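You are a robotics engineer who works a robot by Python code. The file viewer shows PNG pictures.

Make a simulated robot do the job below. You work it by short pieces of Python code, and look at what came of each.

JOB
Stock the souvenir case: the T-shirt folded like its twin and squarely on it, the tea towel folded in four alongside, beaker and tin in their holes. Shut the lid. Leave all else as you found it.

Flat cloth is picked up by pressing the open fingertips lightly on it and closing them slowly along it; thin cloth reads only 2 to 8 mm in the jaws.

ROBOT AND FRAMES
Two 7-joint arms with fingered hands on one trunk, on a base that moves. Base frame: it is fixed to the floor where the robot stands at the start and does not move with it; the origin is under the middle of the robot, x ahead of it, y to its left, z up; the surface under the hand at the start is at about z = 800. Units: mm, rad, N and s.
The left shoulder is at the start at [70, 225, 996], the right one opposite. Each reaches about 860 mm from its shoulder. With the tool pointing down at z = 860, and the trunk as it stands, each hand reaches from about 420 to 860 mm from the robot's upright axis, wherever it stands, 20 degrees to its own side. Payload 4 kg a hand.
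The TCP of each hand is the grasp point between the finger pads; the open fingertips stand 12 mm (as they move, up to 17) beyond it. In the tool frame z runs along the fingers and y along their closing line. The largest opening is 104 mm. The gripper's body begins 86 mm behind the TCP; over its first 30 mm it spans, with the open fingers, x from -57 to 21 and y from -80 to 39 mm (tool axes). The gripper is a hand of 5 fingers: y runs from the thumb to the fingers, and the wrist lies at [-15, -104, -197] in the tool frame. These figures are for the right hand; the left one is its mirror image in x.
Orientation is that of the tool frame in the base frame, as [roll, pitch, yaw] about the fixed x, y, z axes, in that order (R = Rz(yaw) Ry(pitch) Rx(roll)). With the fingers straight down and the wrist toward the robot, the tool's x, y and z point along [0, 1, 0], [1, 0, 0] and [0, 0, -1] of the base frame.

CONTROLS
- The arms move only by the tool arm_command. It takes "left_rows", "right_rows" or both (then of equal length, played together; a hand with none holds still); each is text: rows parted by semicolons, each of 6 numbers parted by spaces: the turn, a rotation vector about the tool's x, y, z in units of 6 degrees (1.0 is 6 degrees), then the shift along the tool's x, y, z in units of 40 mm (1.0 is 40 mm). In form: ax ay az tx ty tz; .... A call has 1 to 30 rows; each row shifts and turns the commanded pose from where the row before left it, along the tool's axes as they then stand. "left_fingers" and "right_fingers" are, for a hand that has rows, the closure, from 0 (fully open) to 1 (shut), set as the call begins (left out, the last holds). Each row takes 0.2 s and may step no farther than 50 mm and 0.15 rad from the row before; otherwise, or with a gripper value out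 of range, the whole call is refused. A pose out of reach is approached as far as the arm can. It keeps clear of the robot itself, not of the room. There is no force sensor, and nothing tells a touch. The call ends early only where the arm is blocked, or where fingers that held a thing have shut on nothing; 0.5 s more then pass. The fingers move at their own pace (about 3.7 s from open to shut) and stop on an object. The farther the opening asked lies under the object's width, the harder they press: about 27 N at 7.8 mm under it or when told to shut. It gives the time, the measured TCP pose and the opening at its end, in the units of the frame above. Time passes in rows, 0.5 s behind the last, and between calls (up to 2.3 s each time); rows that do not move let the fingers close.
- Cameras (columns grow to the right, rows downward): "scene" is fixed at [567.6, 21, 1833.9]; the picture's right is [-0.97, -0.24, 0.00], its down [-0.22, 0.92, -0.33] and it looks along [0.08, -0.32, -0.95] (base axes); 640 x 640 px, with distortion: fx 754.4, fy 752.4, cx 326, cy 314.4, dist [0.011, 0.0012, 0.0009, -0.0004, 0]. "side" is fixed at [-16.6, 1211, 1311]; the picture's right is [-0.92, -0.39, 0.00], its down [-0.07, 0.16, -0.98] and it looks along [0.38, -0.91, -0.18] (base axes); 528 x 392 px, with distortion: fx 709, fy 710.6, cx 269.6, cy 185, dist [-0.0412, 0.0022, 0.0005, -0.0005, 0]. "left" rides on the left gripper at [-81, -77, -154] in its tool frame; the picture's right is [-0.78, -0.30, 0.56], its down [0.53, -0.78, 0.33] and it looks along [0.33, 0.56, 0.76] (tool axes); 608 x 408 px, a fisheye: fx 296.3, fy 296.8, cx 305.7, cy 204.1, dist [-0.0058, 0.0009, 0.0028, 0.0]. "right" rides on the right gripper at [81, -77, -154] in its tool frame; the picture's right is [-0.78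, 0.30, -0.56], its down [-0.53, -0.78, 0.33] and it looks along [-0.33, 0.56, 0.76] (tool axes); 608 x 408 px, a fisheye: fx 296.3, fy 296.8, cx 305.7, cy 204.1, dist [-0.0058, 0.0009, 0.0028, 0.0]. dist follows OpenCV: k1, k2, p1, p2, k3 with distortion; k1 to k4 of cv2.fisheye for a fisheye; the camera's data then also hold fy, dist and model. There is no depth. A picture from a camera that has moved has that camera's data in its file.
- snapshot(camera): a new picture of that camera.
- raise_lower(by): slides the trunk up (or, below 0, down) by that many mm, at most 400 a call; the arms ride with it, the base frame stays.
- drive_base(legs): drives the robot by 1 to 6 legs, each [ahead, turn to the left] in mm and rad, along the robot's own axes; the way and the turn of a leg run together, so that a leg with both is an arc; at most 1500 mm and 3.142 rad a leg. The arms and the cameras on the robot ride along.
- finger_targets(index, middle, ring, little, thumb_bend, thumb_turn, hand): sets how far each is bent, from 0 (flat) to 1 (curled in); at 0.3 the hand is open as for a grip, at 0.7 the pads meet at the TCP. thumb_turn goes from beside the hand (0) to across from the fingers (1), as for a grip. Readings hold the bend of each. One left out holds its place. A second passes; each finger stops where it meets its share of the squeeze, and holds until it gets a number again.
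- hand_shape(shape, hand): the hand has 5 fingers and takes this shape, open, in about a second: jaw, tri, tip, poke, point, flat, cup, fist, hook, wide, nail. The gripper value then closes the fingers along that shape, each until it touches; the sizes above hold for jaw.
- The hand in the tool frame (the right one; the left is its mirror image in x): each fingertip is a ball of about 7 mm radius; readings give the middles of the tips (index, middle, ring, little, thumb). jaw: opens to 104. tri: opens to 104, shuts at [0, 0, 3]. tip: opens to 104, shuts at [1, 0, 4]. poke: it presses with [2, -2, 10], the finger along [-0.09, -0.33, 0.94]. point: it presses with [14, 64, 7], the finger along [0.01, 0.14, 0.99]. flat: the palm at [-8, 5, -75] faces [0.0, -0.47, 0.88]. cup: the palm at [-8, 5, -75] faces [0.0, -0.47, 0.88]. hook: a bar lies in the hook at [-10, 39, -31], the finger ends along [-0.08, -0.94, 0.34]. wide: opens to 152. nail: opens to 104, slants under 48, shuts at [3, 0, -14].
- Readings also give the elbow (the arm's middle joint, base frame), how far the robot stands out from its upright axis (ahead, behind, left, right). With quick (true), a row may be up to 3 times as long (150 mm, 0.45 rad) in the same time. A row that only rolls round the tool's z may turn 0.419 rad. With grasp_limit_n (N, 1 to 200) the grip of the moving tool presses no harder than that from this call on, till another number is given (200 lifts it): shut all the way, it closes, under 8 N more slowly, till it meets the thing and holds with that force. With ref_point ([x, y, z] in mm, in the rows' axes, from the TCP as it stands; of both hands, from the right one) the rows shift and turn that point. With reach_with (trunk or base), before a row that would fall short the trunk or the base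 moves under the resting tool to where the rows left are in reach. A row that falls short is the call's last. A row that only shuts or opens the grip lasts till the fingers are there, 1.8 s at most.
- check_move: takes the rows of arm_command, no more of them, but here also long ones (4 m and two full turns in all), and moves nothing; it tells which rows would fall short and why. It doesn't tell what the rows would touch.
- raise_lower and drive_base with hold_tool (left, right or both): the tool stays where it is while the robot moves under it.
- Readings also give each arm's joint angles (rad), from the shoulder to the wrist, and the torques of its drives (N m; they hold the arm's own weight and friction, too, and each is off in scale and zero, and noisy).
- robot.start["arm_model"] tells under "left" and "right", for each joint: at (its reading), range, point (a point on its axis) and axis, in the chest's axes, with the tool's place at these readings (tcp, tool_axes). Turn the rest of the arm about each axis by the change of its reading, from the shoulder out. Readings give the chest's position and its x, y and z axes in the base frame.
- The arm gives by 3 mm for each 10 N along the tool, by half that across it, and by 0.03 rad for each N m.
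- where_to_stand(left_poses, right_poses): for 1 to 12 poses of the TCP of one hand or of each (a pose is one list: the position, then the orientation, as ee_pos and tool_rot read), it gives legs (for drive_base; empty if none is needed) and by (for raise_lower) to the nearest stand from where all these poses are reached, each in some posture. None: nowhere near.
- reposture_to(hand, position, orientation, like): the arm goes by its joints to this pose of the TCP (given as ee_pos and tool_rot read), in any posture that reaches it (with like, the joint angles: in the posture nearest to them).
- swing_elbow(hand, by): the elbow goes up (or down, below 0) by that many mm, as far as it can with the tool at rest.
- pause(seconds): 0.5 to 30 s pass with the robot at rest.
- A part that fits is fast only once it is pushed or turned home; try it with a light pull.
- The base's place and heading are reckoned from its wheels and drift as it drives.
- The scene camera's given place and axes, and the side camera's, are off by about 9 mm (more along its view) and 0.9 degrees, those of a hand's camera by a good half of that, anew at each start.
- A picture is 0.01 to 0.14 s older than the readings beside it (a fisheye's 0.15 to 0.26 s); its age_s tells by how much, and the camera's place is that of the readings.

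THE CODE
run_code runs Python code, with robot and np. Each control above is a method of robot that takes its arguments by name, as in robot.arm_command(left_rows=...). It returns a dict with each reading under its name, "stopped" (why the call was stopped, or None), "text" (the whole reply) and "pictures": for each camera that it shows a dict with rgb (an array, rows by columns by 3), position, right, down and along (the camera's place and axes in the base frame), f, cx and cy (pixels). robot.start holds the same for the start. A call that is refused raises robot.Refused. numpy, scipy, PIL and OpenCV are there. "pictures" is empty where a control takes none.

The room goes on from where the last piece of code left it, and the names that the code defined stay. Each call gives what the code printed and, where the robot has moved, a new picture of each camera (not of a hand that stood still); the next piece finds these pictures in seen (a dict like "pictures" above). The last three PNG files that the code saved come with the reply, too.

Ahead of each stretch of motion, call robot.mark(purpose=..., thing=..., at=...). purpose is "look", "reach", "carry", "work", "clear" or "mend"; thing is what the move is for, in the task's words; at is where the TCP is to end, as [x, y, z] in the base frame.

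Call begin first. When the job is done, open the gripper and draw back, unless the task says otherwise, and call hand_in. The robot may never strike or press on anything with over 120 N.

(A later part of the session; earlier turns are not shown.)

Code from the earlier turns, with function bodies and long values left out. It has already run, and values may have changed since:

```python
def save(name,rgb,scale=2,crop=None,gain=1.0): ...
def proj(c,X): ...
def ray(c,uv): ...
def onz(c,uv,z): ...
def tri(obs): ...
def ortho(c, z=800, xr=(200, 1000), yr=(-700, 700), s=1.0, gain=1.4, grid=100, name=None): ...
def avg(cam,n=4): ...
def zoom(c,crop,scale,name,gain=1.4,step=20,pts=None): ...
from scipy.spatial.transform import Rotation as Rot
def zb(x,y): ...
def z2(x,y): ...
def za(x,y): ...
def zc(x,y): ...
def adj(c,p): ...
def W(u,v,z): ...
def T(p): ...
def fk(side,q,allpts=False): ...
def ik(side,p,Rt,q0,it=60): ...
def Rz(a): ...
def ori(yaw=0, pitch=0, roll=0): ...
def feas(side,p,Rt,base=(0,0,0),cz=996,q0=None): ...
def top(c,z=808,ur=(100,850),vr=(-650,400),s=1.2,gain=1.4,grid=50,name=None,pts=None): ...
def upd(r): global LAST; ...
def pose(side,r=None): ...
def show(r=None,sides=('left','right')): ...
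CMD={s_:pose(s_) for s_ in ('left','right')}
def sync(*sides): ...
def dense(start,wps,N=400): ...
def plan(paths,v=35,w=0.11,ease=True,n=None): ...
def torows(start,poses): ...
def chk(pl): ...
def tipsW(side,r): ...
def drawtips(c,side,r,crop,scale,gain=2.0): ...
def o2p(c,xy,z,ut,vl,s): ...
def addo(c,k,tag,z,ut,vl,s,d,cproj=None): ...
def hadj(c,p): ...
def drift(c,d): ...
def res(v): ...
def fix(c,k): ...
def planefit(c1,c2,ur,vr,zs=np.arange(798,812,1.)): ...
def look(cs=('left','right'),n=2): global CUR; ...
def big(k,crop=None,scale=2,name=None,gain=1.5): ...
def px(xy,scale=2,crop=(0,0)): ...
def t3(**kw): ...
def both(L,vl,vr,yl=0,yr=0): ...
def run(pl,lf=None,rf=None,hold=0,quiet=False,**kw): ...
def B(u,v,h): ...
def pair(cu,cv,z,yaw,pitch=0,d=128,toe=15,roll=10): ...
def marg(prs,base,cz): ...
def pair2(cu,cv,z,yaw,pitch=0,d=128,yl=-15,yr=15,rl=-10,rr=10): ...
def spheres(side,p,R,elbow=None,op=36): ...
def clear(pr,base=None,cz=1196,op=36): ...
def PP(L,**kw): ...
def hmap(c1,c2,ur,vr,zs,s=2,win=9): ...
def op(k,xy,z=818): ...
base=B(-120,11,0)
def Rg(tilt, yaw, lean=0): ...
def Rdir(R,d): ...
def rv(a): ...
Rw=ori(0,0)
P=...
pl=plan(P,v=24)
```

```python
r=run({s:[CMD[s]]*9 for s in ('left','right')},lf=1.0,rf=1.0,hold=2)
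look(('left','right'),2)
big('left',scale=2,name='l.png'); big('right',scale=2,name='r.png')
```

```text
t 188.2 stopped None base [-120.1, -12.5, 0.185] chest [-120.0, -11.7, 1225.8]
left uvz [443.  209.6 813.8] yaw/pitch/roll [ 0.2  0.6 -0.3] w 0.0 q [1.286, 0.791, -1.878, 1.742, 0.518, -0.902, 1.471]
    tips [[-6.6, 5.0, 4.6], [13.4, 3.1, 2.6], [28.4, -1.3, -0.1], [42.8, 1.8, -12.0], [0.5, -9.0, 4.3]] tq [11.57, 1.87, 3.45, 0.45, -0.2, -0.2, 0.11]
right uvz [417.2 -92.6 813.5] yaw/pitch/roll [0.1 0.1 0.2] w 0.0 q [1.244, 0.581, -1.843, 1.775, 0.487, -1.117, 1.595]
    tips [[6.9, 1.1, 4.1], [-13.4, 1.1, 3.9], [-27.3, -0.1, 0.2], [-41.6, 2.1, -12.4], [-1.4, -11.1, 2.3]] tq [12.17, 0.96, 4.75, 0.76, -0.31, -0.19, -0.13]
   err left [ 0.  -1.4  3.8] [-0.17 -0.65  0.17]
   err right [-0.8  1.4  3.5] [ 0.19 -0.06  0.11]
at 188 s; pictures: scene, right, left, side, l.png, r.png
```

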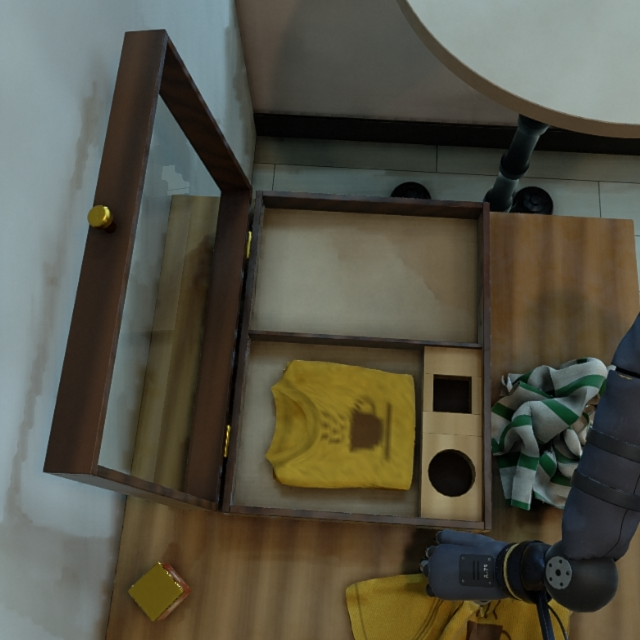

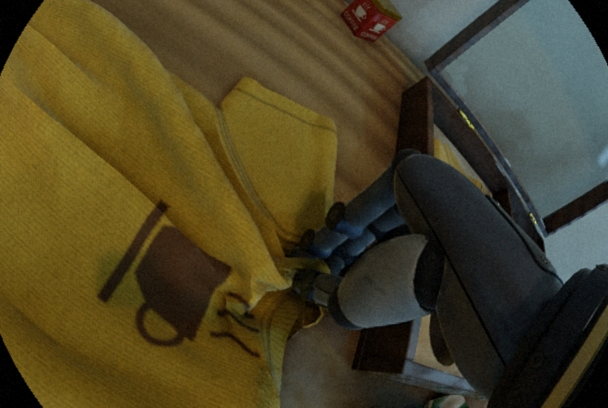

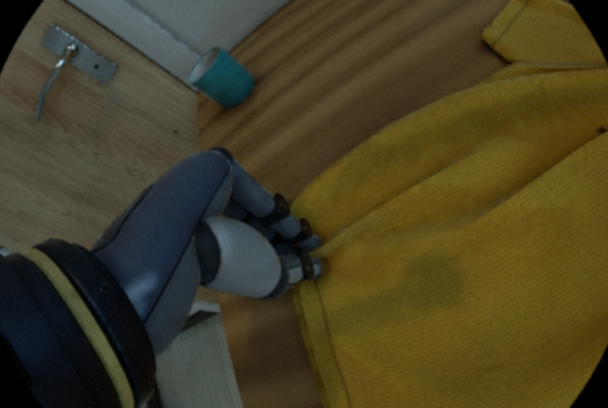

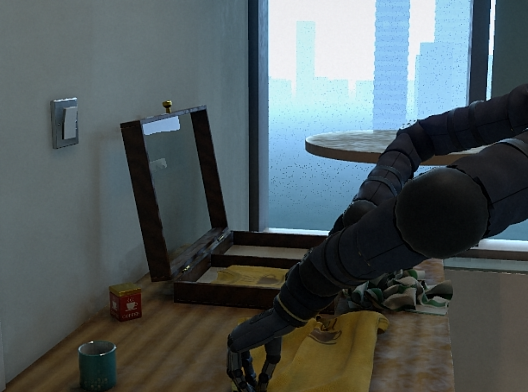

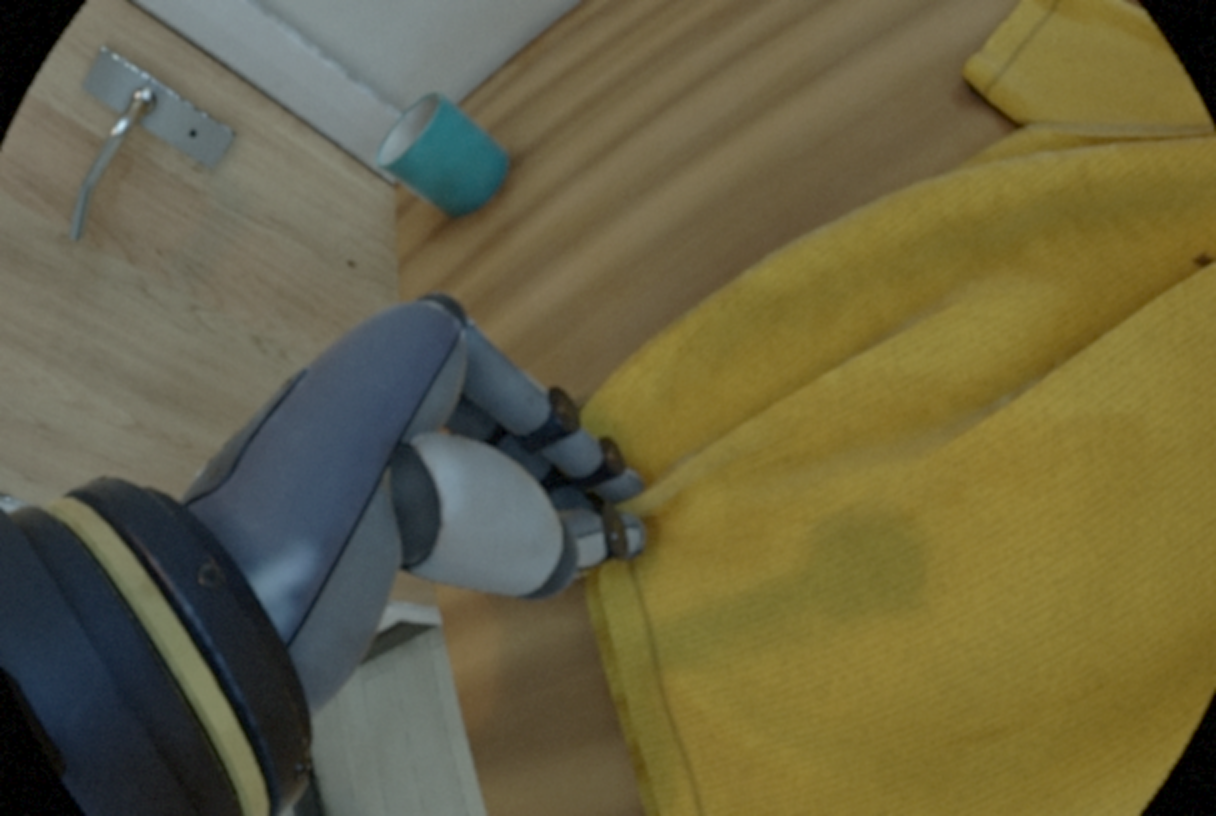

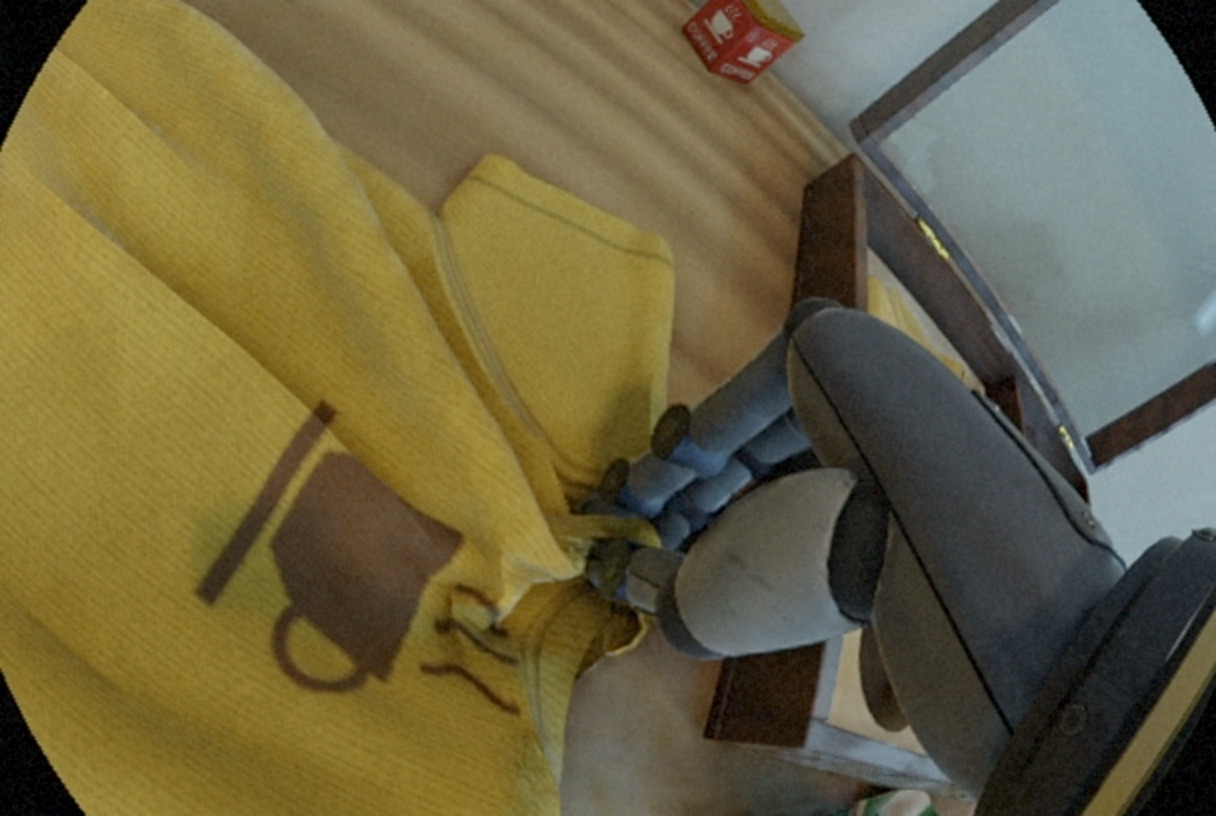

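```python
robot.mark(purpose='work',thing='T-shirt: fold the first side',at=list(map(float,W(600,232,1160))))
P={'left':[(W(443,213,850),ori(0,0)),(W(455,222,940),ori(0,5)),(W(510,230,1070),ori(0,14)),(W(600,232,1160),ori(0,22))],
   'right':[(W(420,-93,850),ori(0,0)),(W(442,-90,940),ori(0,5)),(W(507,-86,1070),ori(0,14)),(W(600,-86,1160),ori(0,22))]}
pl=plan(P,v=32)
c=chk(pl); print(len(pl['left']),c[:30])
if c.startswith('every row'):
    r=run(pl)
    look(('left','right','side'),2)
    big('left',scale=2,name='l.png'); big('side',scale=2,name='s.png'); big('right',scale=2,name='r.png')
```

```text
16 every row is in reach
left fin
t 192.0 stopped None base [-120.1, -12.5, 0.185] chest [-118.2, -11.1, 1224.5]
left uvz [ 599.4  232.5 1160.5] yaw/pitch/roll [ 0.1 22.2 -0.1] w 0.0 q [1.803, 0.775, -1.669, 1.562, 0.901, -0.963, 1.038]
    tips [[-6.2, 5.3, 4.8], [11.9, 0.7, 2.3], [28.4, -1.3, -0.1], [42.8, 1.8, -12.0], [-0.5, -8.1, 4.0]] tq [17.46, -0.66, 6.3, -1.44, -0.82, 0.52, 0.14]
right uvz [ 600.9  -84.8 1159.7] yaw/pitch/roll [ 0.2 22.1 -0.1] w 0.0 q [1.742, 0.483, -1.581, 1.489, 0.792, -1.141, 1.182]
    tips [[6.9, 1.1, 4.1], [-13.0, 2.9, 3.4], [-27.3, -0.1, 0.2], [-41.6, 2.1, -12.4], [-2.0, -9.0, 3.2]] tq [17.69, 0.32, 7.36, -0.6, -1.01, 0.41, -0.01]
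   err left [-0.6  0.5  0.5] [-0.07 -0.22  0.05]
   err right [ 0.9  1.2 -0.3] [-0.1  -0.11  0.17]
at 193 s; pictures: scene, right, left, side, l.png, s.png, r.png
```

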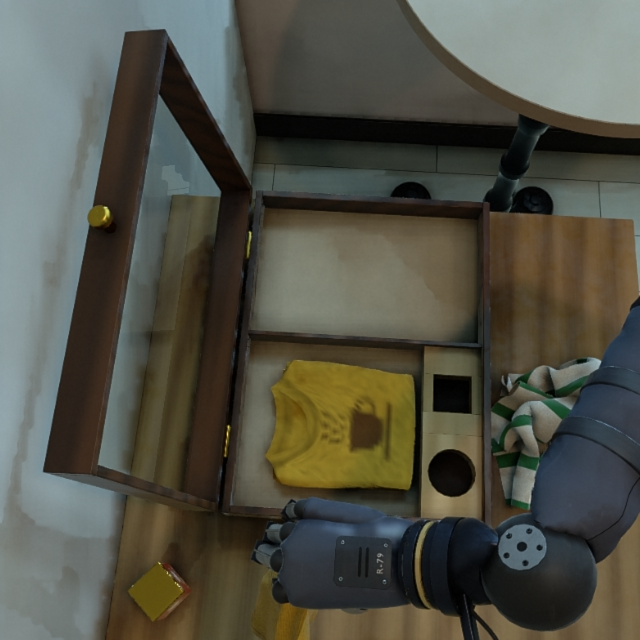

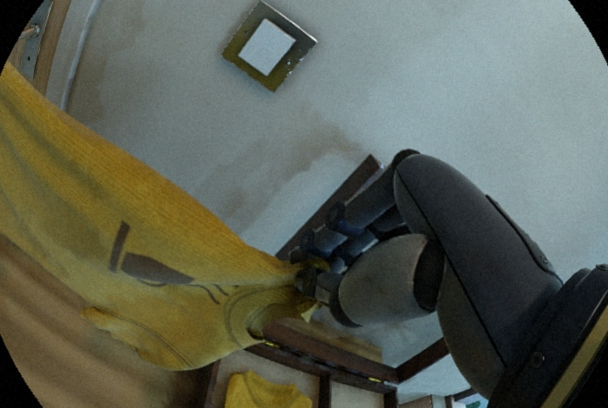

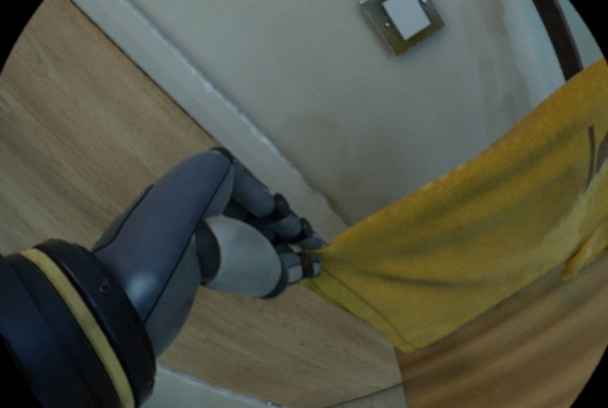

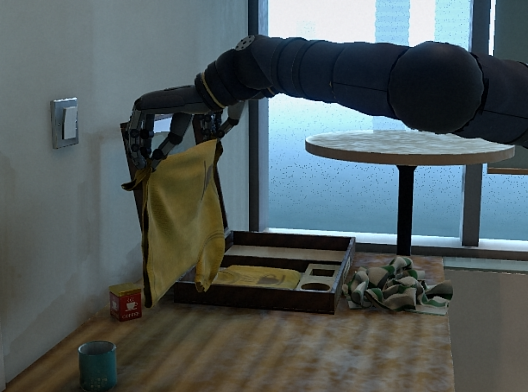

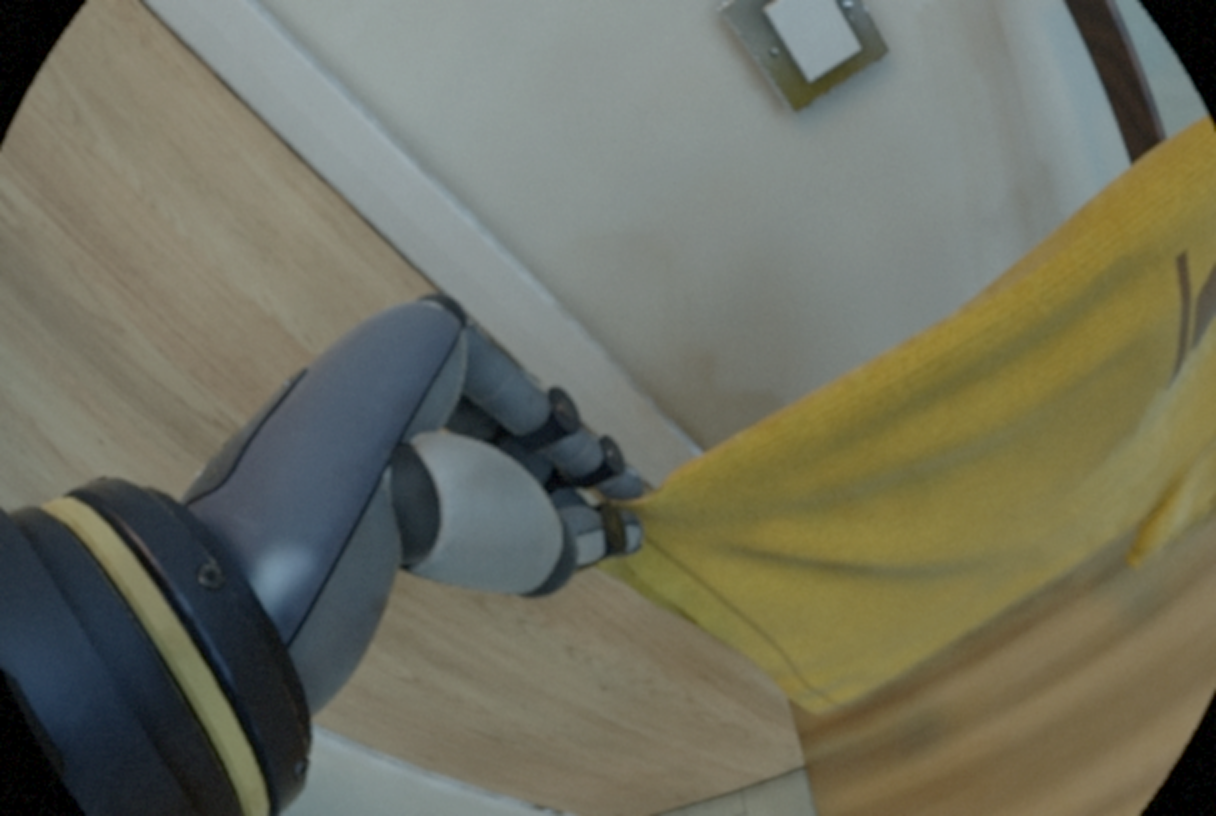

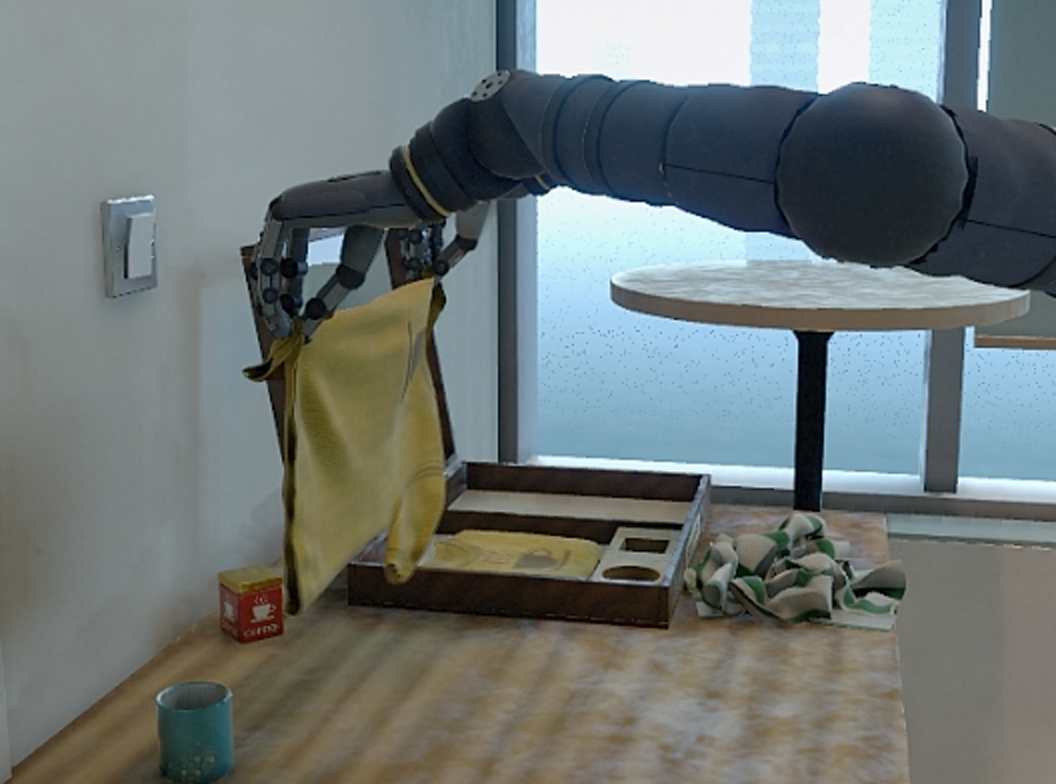

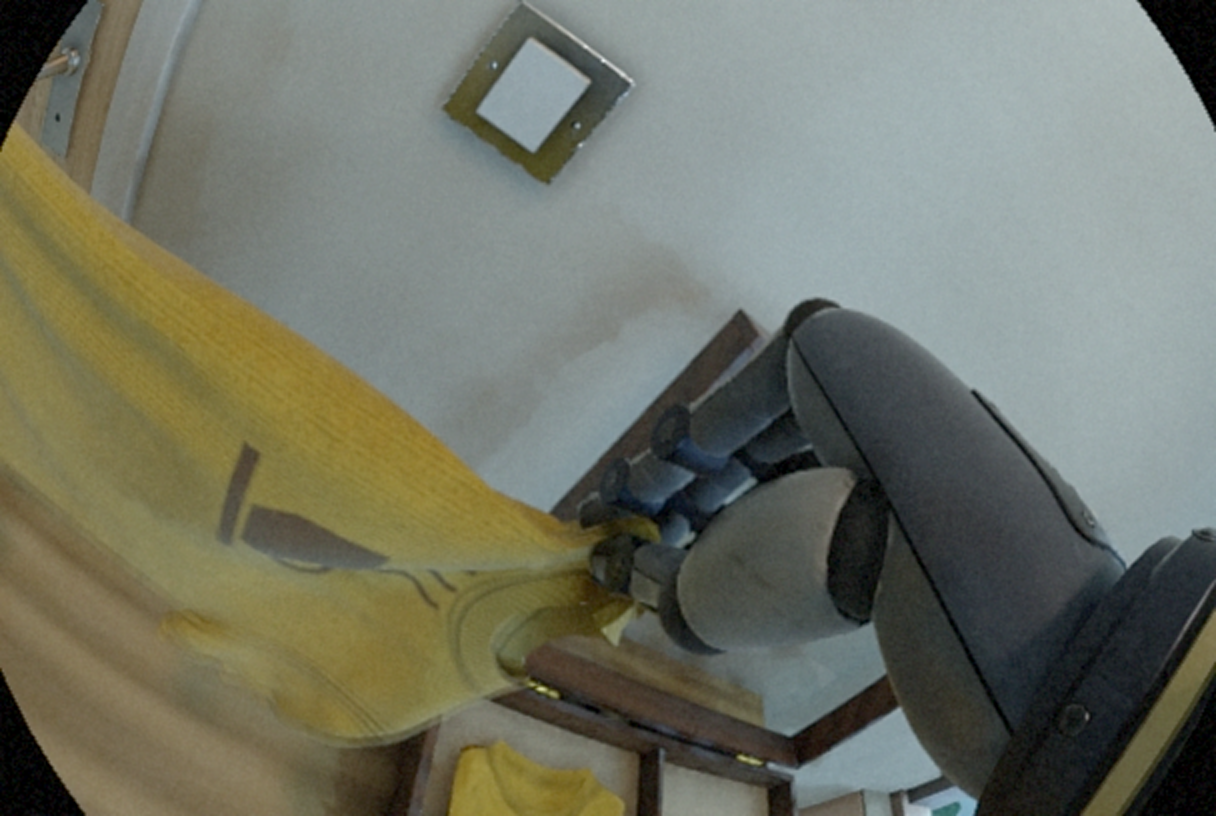

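```python
look(('left','right','side'),4)
zoom(CUR['side'],(110,120,250,320),5,'s.png',gain=1.7)
zoom(CUR['right'],(40,220,330,400),4,'r.png',gain=1.5)
zoom(CUR['left'],(480,140,608,320),5,'l.png',gain=1.5)
print('sleeve tip',t3(right=(82,313),left=(566,281),side=(200,290)))
print('hem',t3(left=(408,354),side=(147,306)))
```

```text
sleeve tip (array([586.,  40., 905.]), [6.1, 3.0, 4.7])
hem (array([594., 249., 945.]), [2.5, 2.5])
at 193 s; pictures: s.png, r.png, l.png
```

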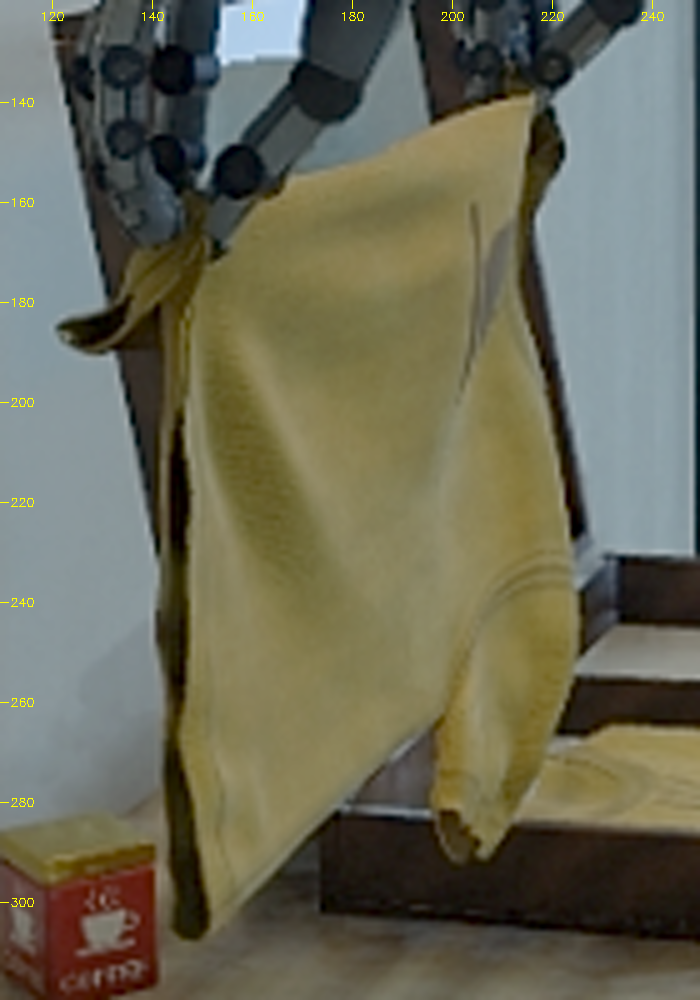

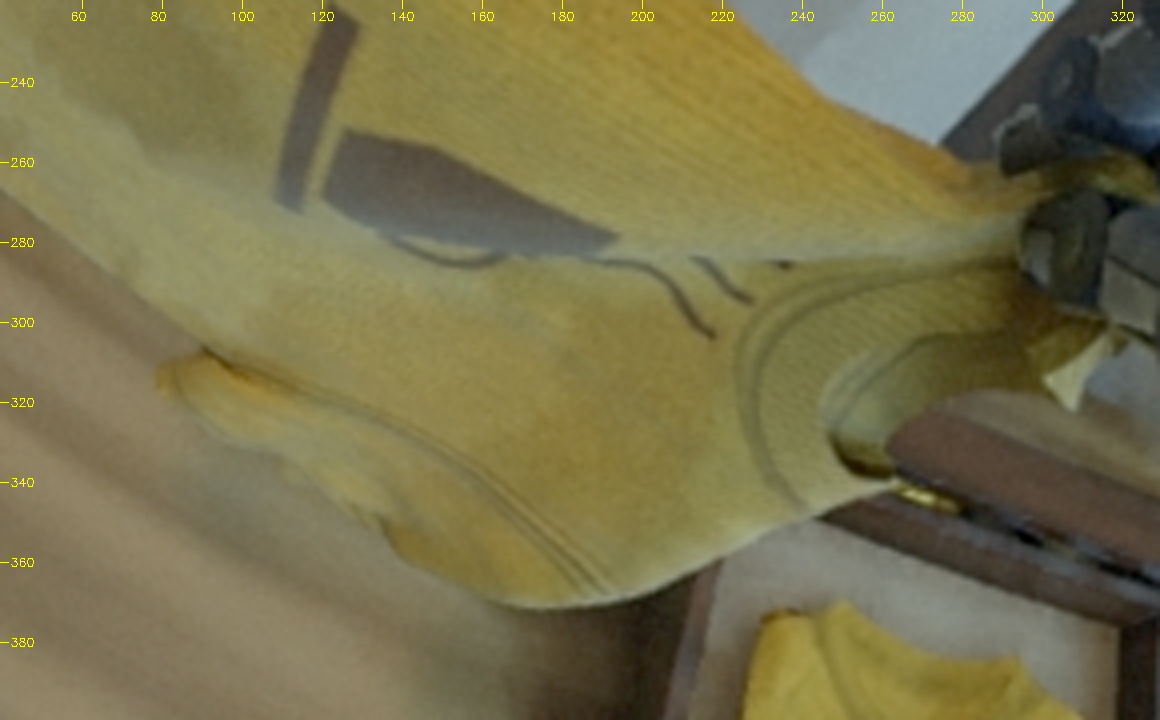

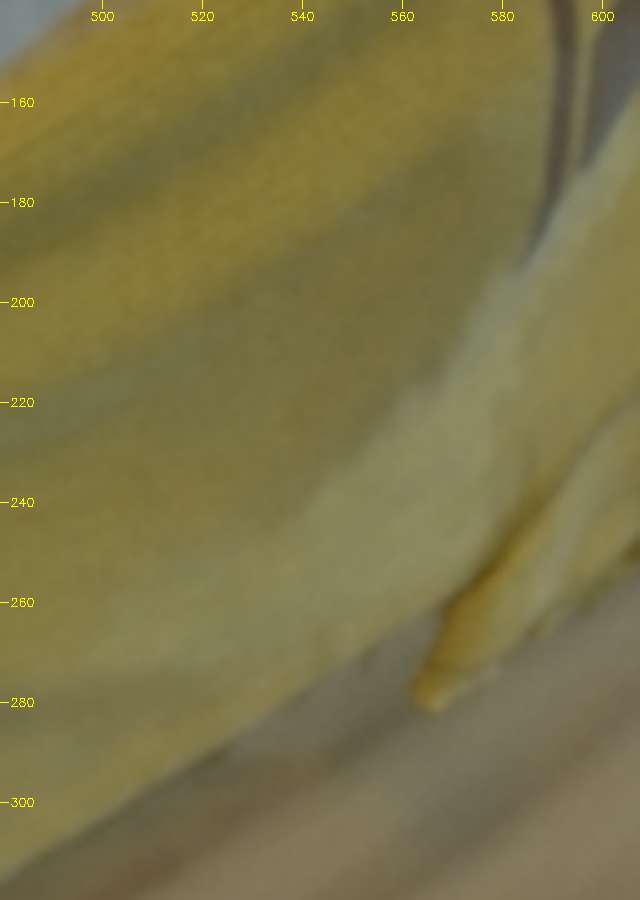

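```python
P={'left':[(W(590,250,1110),ori(0,22)),(W(545,258,1065),ori(0,24)),(W(470,260,1005),ori(0,27)),(W(380,260,915),ori(0,31)),(W(300,260,829),ori(0,37))],
   'right':[(W(590,-80,1110),ori(0,22)),(W(545,-75,1065),ori(0,24)),(W(470,-74,1005),ori(0,27)),(W(380,-74,915),ori(0,31)),(W(300,-74,829),ori(0,37))]}
pl=plan(P,v=27,w=0.1)
c=chk(pl); print(len(pl['left']),c[:30])
if c.startswith('every row'):
    robot.mark(purpose='work',thing='T-shirt: fold the first side',at=list(map(float,W(300,260,829))))
    r=run(pl)
    look(('left','right','side','scene'),2)
    big('left',scale=2,name='l.png'); big('side',scale=2,name='s.png'); big('right',scale=2,name='r.png')
```

```text
20 every row is in reach
left fin
t 197.6 stopped None base [-120.1, -12.5, 0.185] chest [-118.2, -11.1, 1225.7]
left uvz [299.8 258.4 828.7] yaw/pitch/roll [ 0.2 37.  -0.2] w 0.0 q [0.801, 1.107, -1.984, 2.159, -0.874, -1.346, 2.11]
    tips [[-7.8, 6.0, 4.9], [13.6, 2.0, 3.9], [28.4, -1.3, -0.1], [42.8, 1.8, -12.0], [-0.5, -8.1, 4.0]] tq [7.29, 6.05, 2.87, 2.61, -0.96, -0.82, 0.07]
right uvz [299.8 -73.3 829.3] yaw/pitch/roll [-0.  37.1  0.2] w 0.0 q [0.887, 0.541, -2.063, 2.082, -0.623, -1.754, 1.957]
    tips [[7.9, 1.7, 3.9], [-6.4, 2.9, 5.2], [-27.3, -0.1, 0.2], [-41.6, 2.1, -12.4], [0.5, -8.9, 2.7]] tq [9.82, 1.36, 4.07, 4.13, -0.8, -0.55, -0.09]
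   err left [-0.2 -1.6 -0.3] [-0.17 -0.02  0.11]
   err right [-0.2  0.7  0.3] [ 0.19 -0.07  0.11]
at 198 s; pictures: scene, right, left, side, l.png, s.png, r.png
```

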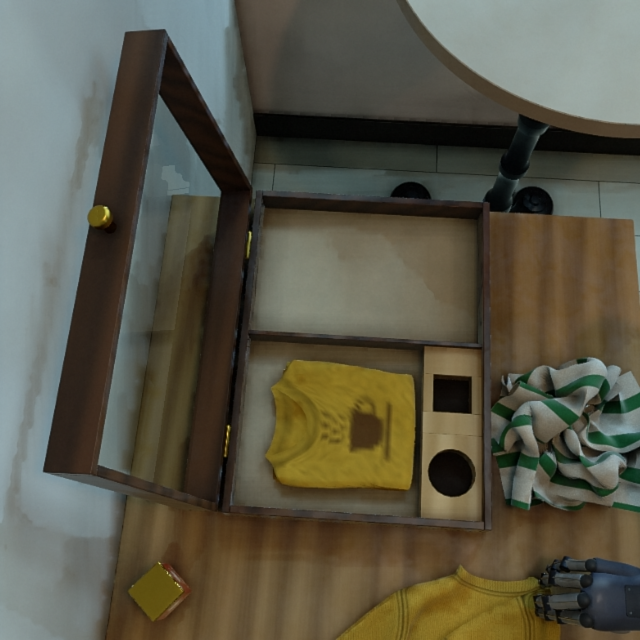

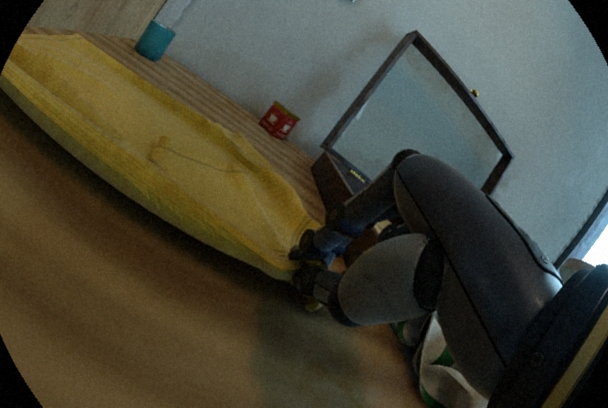

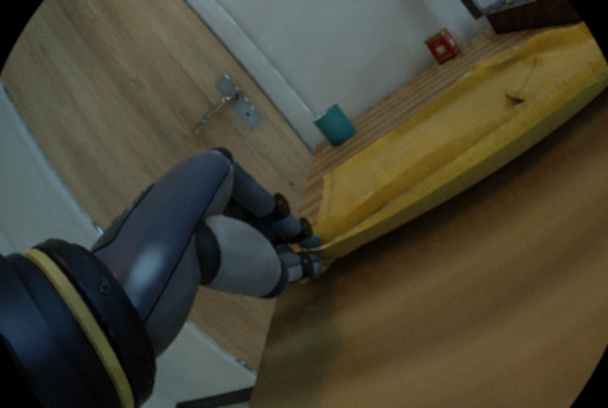

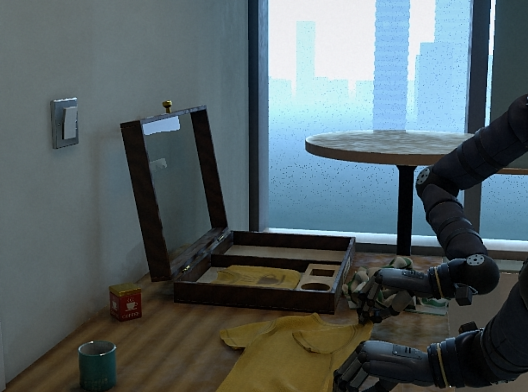

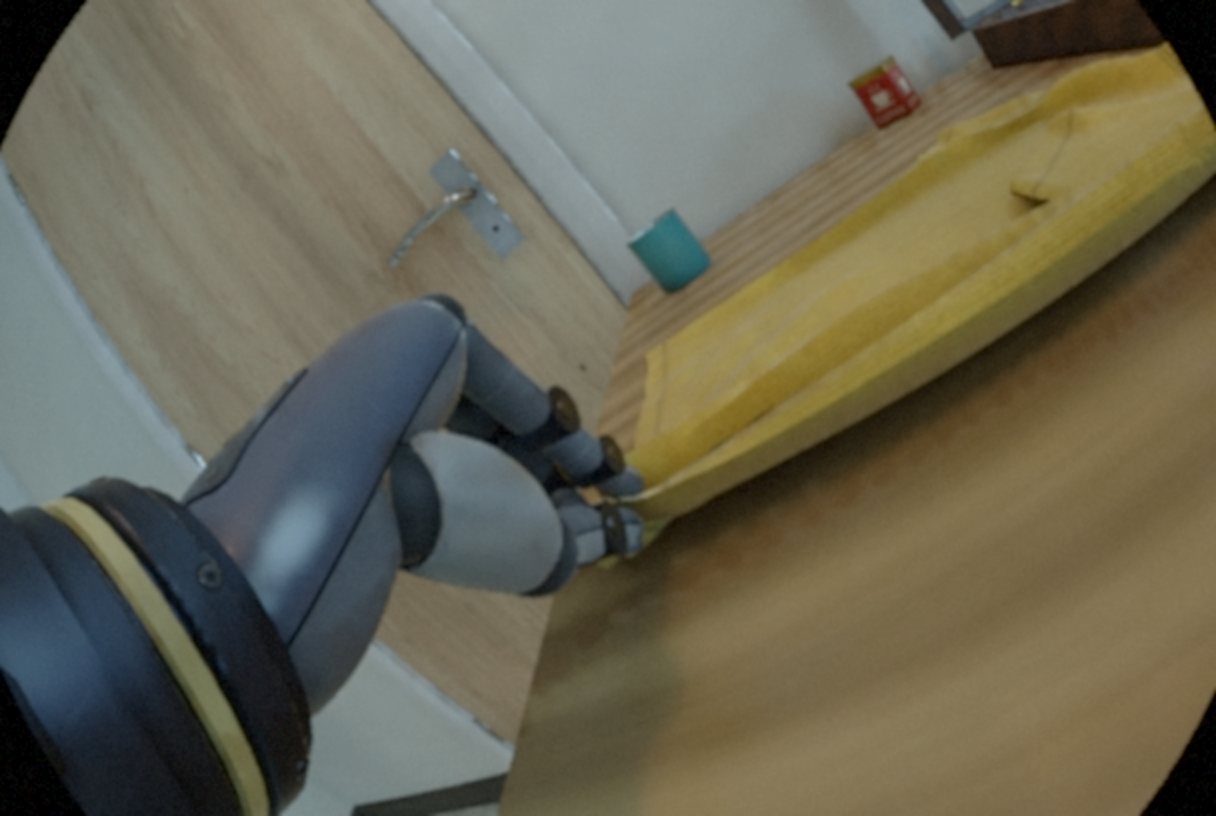

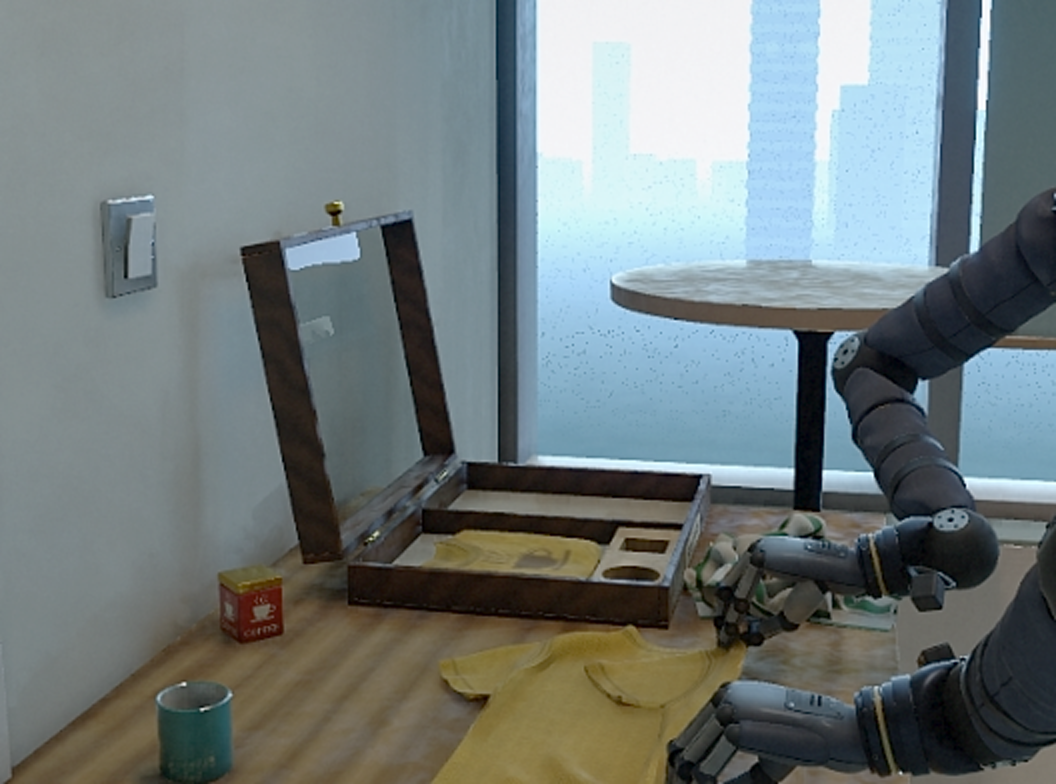

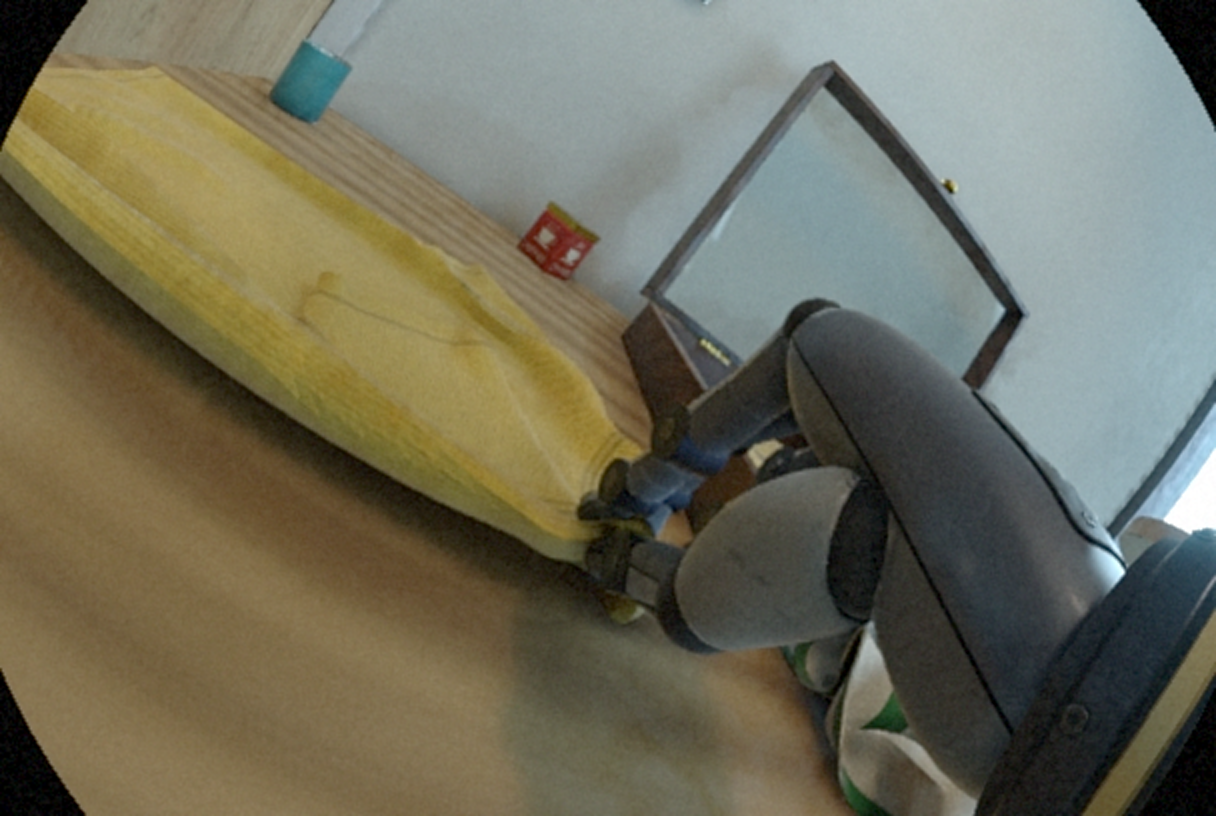

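```python
def seq(*parts):
    """chain several plans: each part = (paths, kwargs)"""
    keep=dict(CMD); out=None
    for paths,kw in parts:
        p=plan(paths,**kw)
        out=p if out is None else {s:out[s]+p[s] for s in p}
        CMD.update({s:p[s][-1] for s in p})
    CMD.update(keep); return out
pl=seq((both([(297,841,37)],259,-74),dict(n=5,ease=False)),
       ({'left':[(W(290,259,865),ori(0,34)),(W(345,259,915),ori(0,20)),(W(470,259,925),ori(0,0))],
         'right':[(W(290,-74,865),ori(0,34)),(W(350,-62,915),ori(0,20)),(W(490,-35,925),ori(0,0))]},dict(v=34,w=0.11)))
c=chk(pl); print(len(pl['left']),c[:30])
if c.startswith('every row'):
    robot.mark(purpose='reach',thing='T-shirt far sleeve and hem corner',at=list(map(float,W(470,259,925))))
    r=run(pl,lf=0.55,rf=0.55)
    look(('left','right','side','scene'),3)
    a=top(CUR['right'],806,(220,660),(-160,320),1.8,name='r.png')
    a=top(CUR['left'],806,(220,660),(-160,320),1.8,name='l.png')
    big('side',scale=2,name='s.png')
```

```text
15 every row is in reach
left fin
t 201.2 stopped None base [-120.1, -12.5, 0.185] chest [-118.4, -11.2, 1225.7]
left uvz [470.4 259.  925.4] yaw/pitch/roll [-0.  -0.  -0.2] w 46.2 q [1.489, 0.948, -1.784, 1.805, 0.855, -0.951, 1.145]
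    tips [[-6.0, 31.6, 4.6], [11.0, 30.5, 2.9], [28.2, 31.3, 1.3], [42.6, 33.3, -11.6], [-0.2, -30.4, 3.3]] tq [14.32, 0.8, 6.25, -0.17, -0.66, 0.38, 0.19]
right uvz [489.9 -34.5 925.2] yaw/pitch/roll [ 0.1 -0.2 -0.1] w 47.0 q [1.244, 0.405, -1.443, 1.592, 0.67, -1.333, 1.237]
    tips [[5.7, 29.9, 4.7], [-11.2, 31.0, 4.0], [-28.2, 30.9, 0.5], [-42.8, 32.9, -11.3], [-0.1, -32.2, 2.4]] tq [17.07, -0.7, 7.22, 1.74, -0.71, 0.35, 0.01]
   err left [0.4 0.  0.4] [-0.23 -0.02 -0.  ]
   err right [-0.1  0.5  0.2] [-0.15  0.18  0.11]
at 201 s; pictures: scene, right, left, side, r.png, l.png, s.png
```

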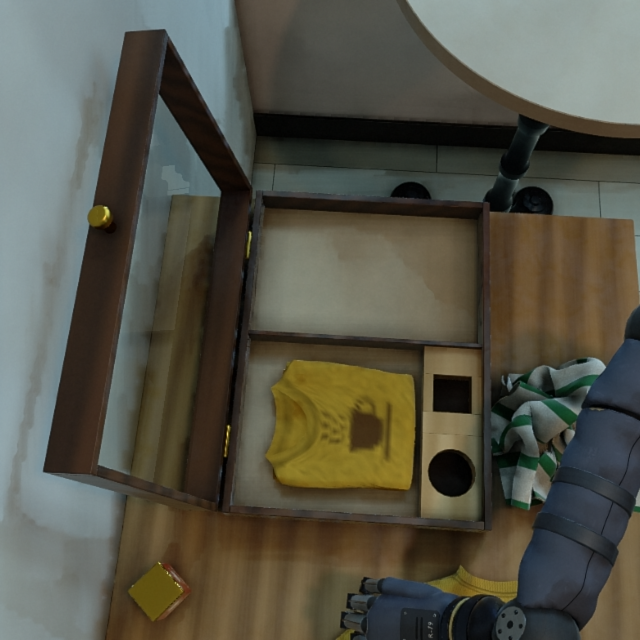

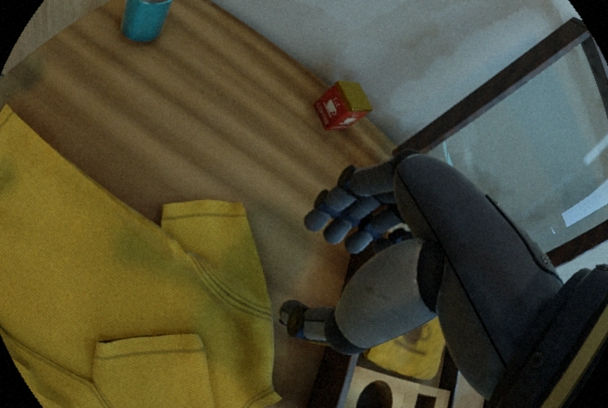

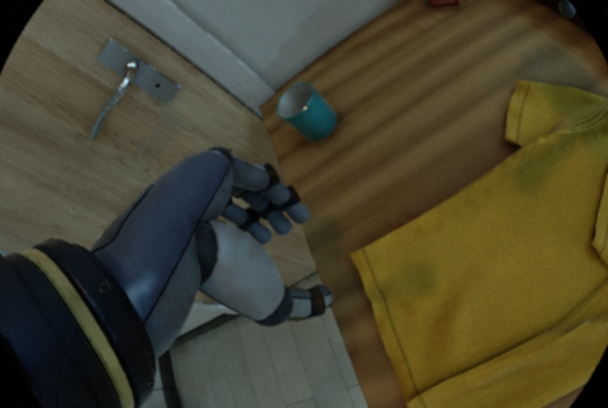

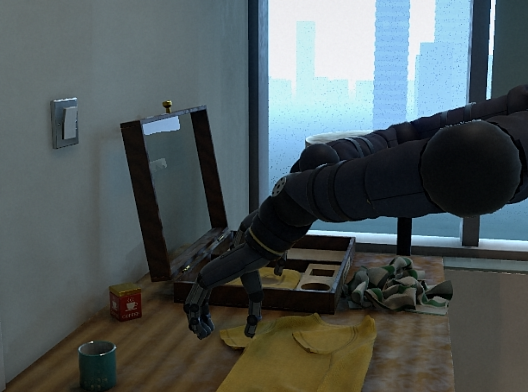

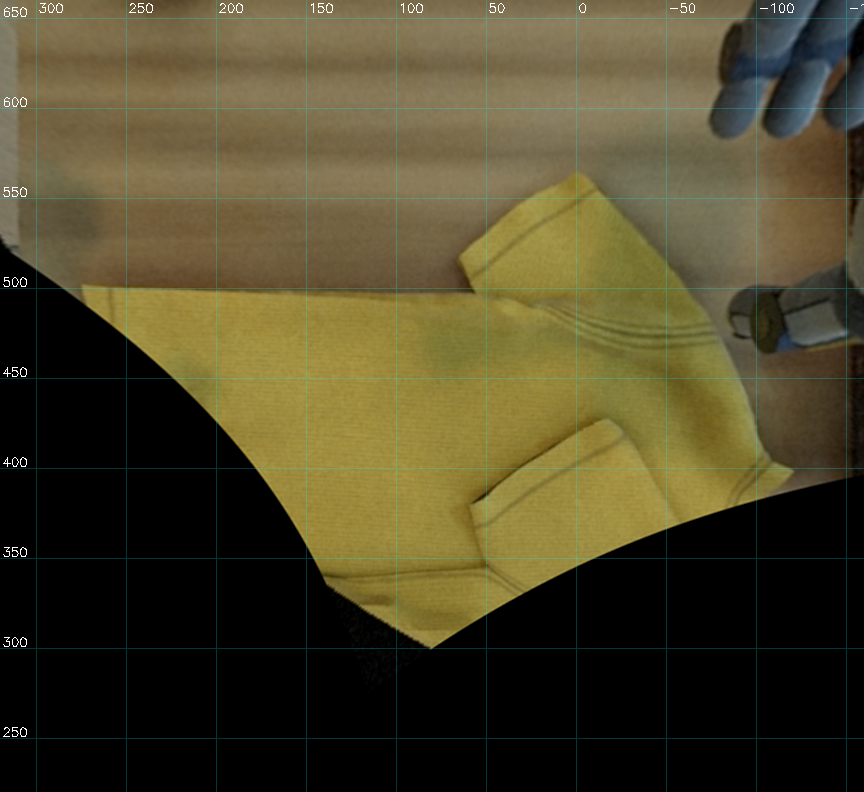

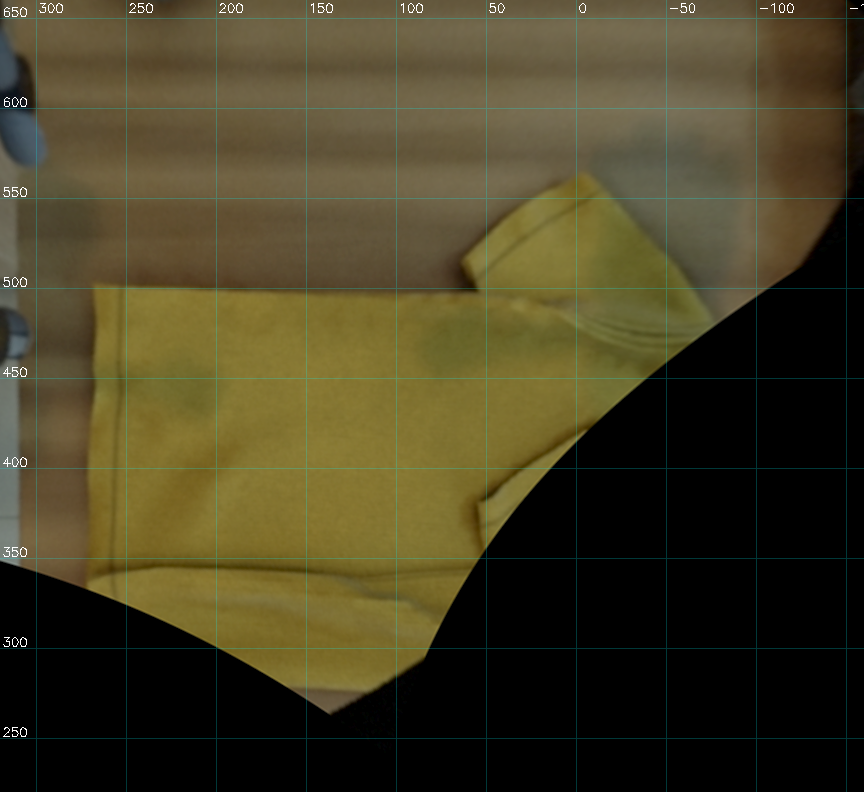

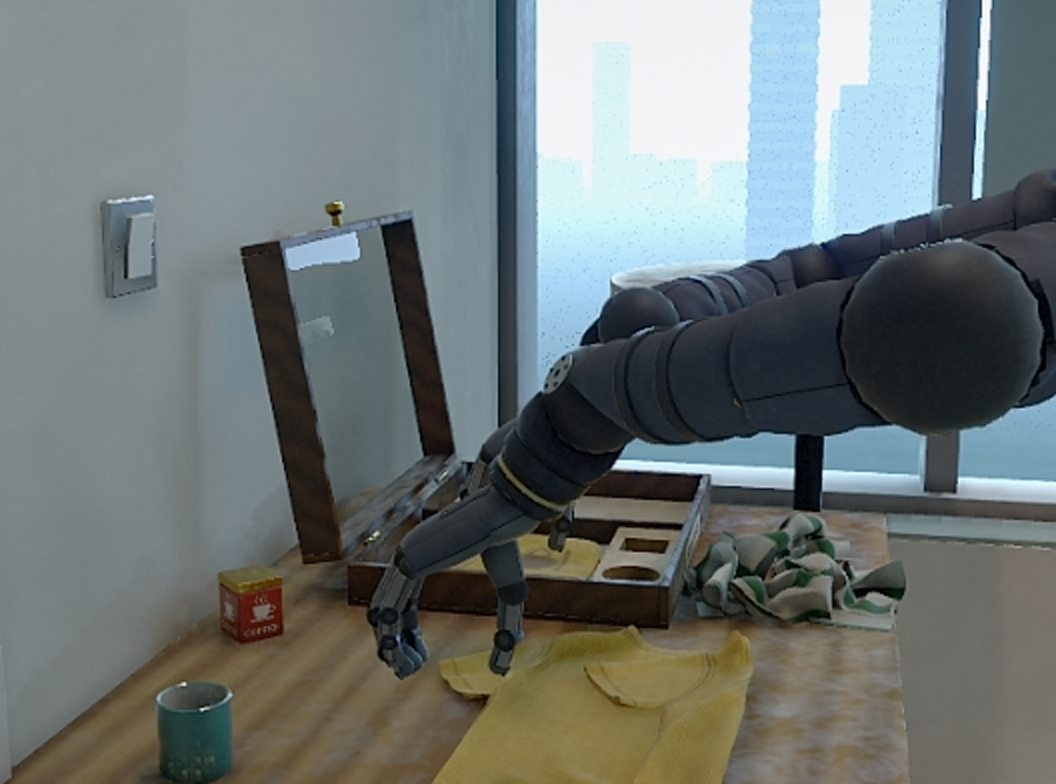

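```python
P={'left':[(W(481,252,850),ori(0,0)),(W(483,250,810),ori(0,0))],'right':[(W(528,10,850),ori(32,0)),(W(531,14,810),ori(36,0))]}
pl=plan(P,v=24,w=0.11)
c=chk(pl); print(len(pl['left']),c[:30],clear({s:pl[s][-1] for s in pl},base,1226))
if c.startswith('every row'):
    robot.mark(purpose='reach',thing='T-shirt far sleeve and hem corner',at=list(map(float,W(483,250,810))))
    r=run(pl,lf=0.68,rf=0.68)
    look(('left','right'),2)
    big('left',scale=2,name='l.png'); big('right',scale=2,name='r.png')
```

```text
9 every row is in reach
left fin (82, 0, 0)
t 203.6 stopped None base [-120.1, -12.5, 0.185] chest [-119.6, -11.8, 1225.1]
left uvz [483.1 248.6 812.9] yaw/pitch/roll [-0.   0.2 -0.3] w 34.0 q [1.269, 0.806, -1.813, 1.578, 0.642, -0.784, 1.272]
    tips [[-5.4, 22.4, 3.8], [10.5, 24.0, 3.9], [27.5, 24.2, 2.0], [42.2, 27.3, -11.5], [1.1, -23.9, 2.9]] tq [12.95, 1.85, 3.67, 0.69, -0.13, -0.05, 0.06]
right uvz [530.9  14.6 813.2] yaw/pitch/roll [36.1 -0.2 -0.2] w 32.8 q [1.157, 0.239, -1.546, 1.07, 1.023, -0.702, 0.361]
    tips [[6.0, 22.7, 4.0], [-11.1, 24.0, 3.1], [-28.1, 23.9, 0.4], [-43.8, 25.5, -11.8], [-0.2, -25.4, 2.8]] tq [15.08, -0.17, 5.02, 1.64, -0.18, 0.48, -0.09]
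   err left [ 0.1 -1.4  2.9] [-0.24 -0.25 -0.  ]
   err right [-0.1  0.6  3.2] [-0.27  0.02  0.09]
at 204 s; pictures: scene, right, left, side, l.png, r.png
```

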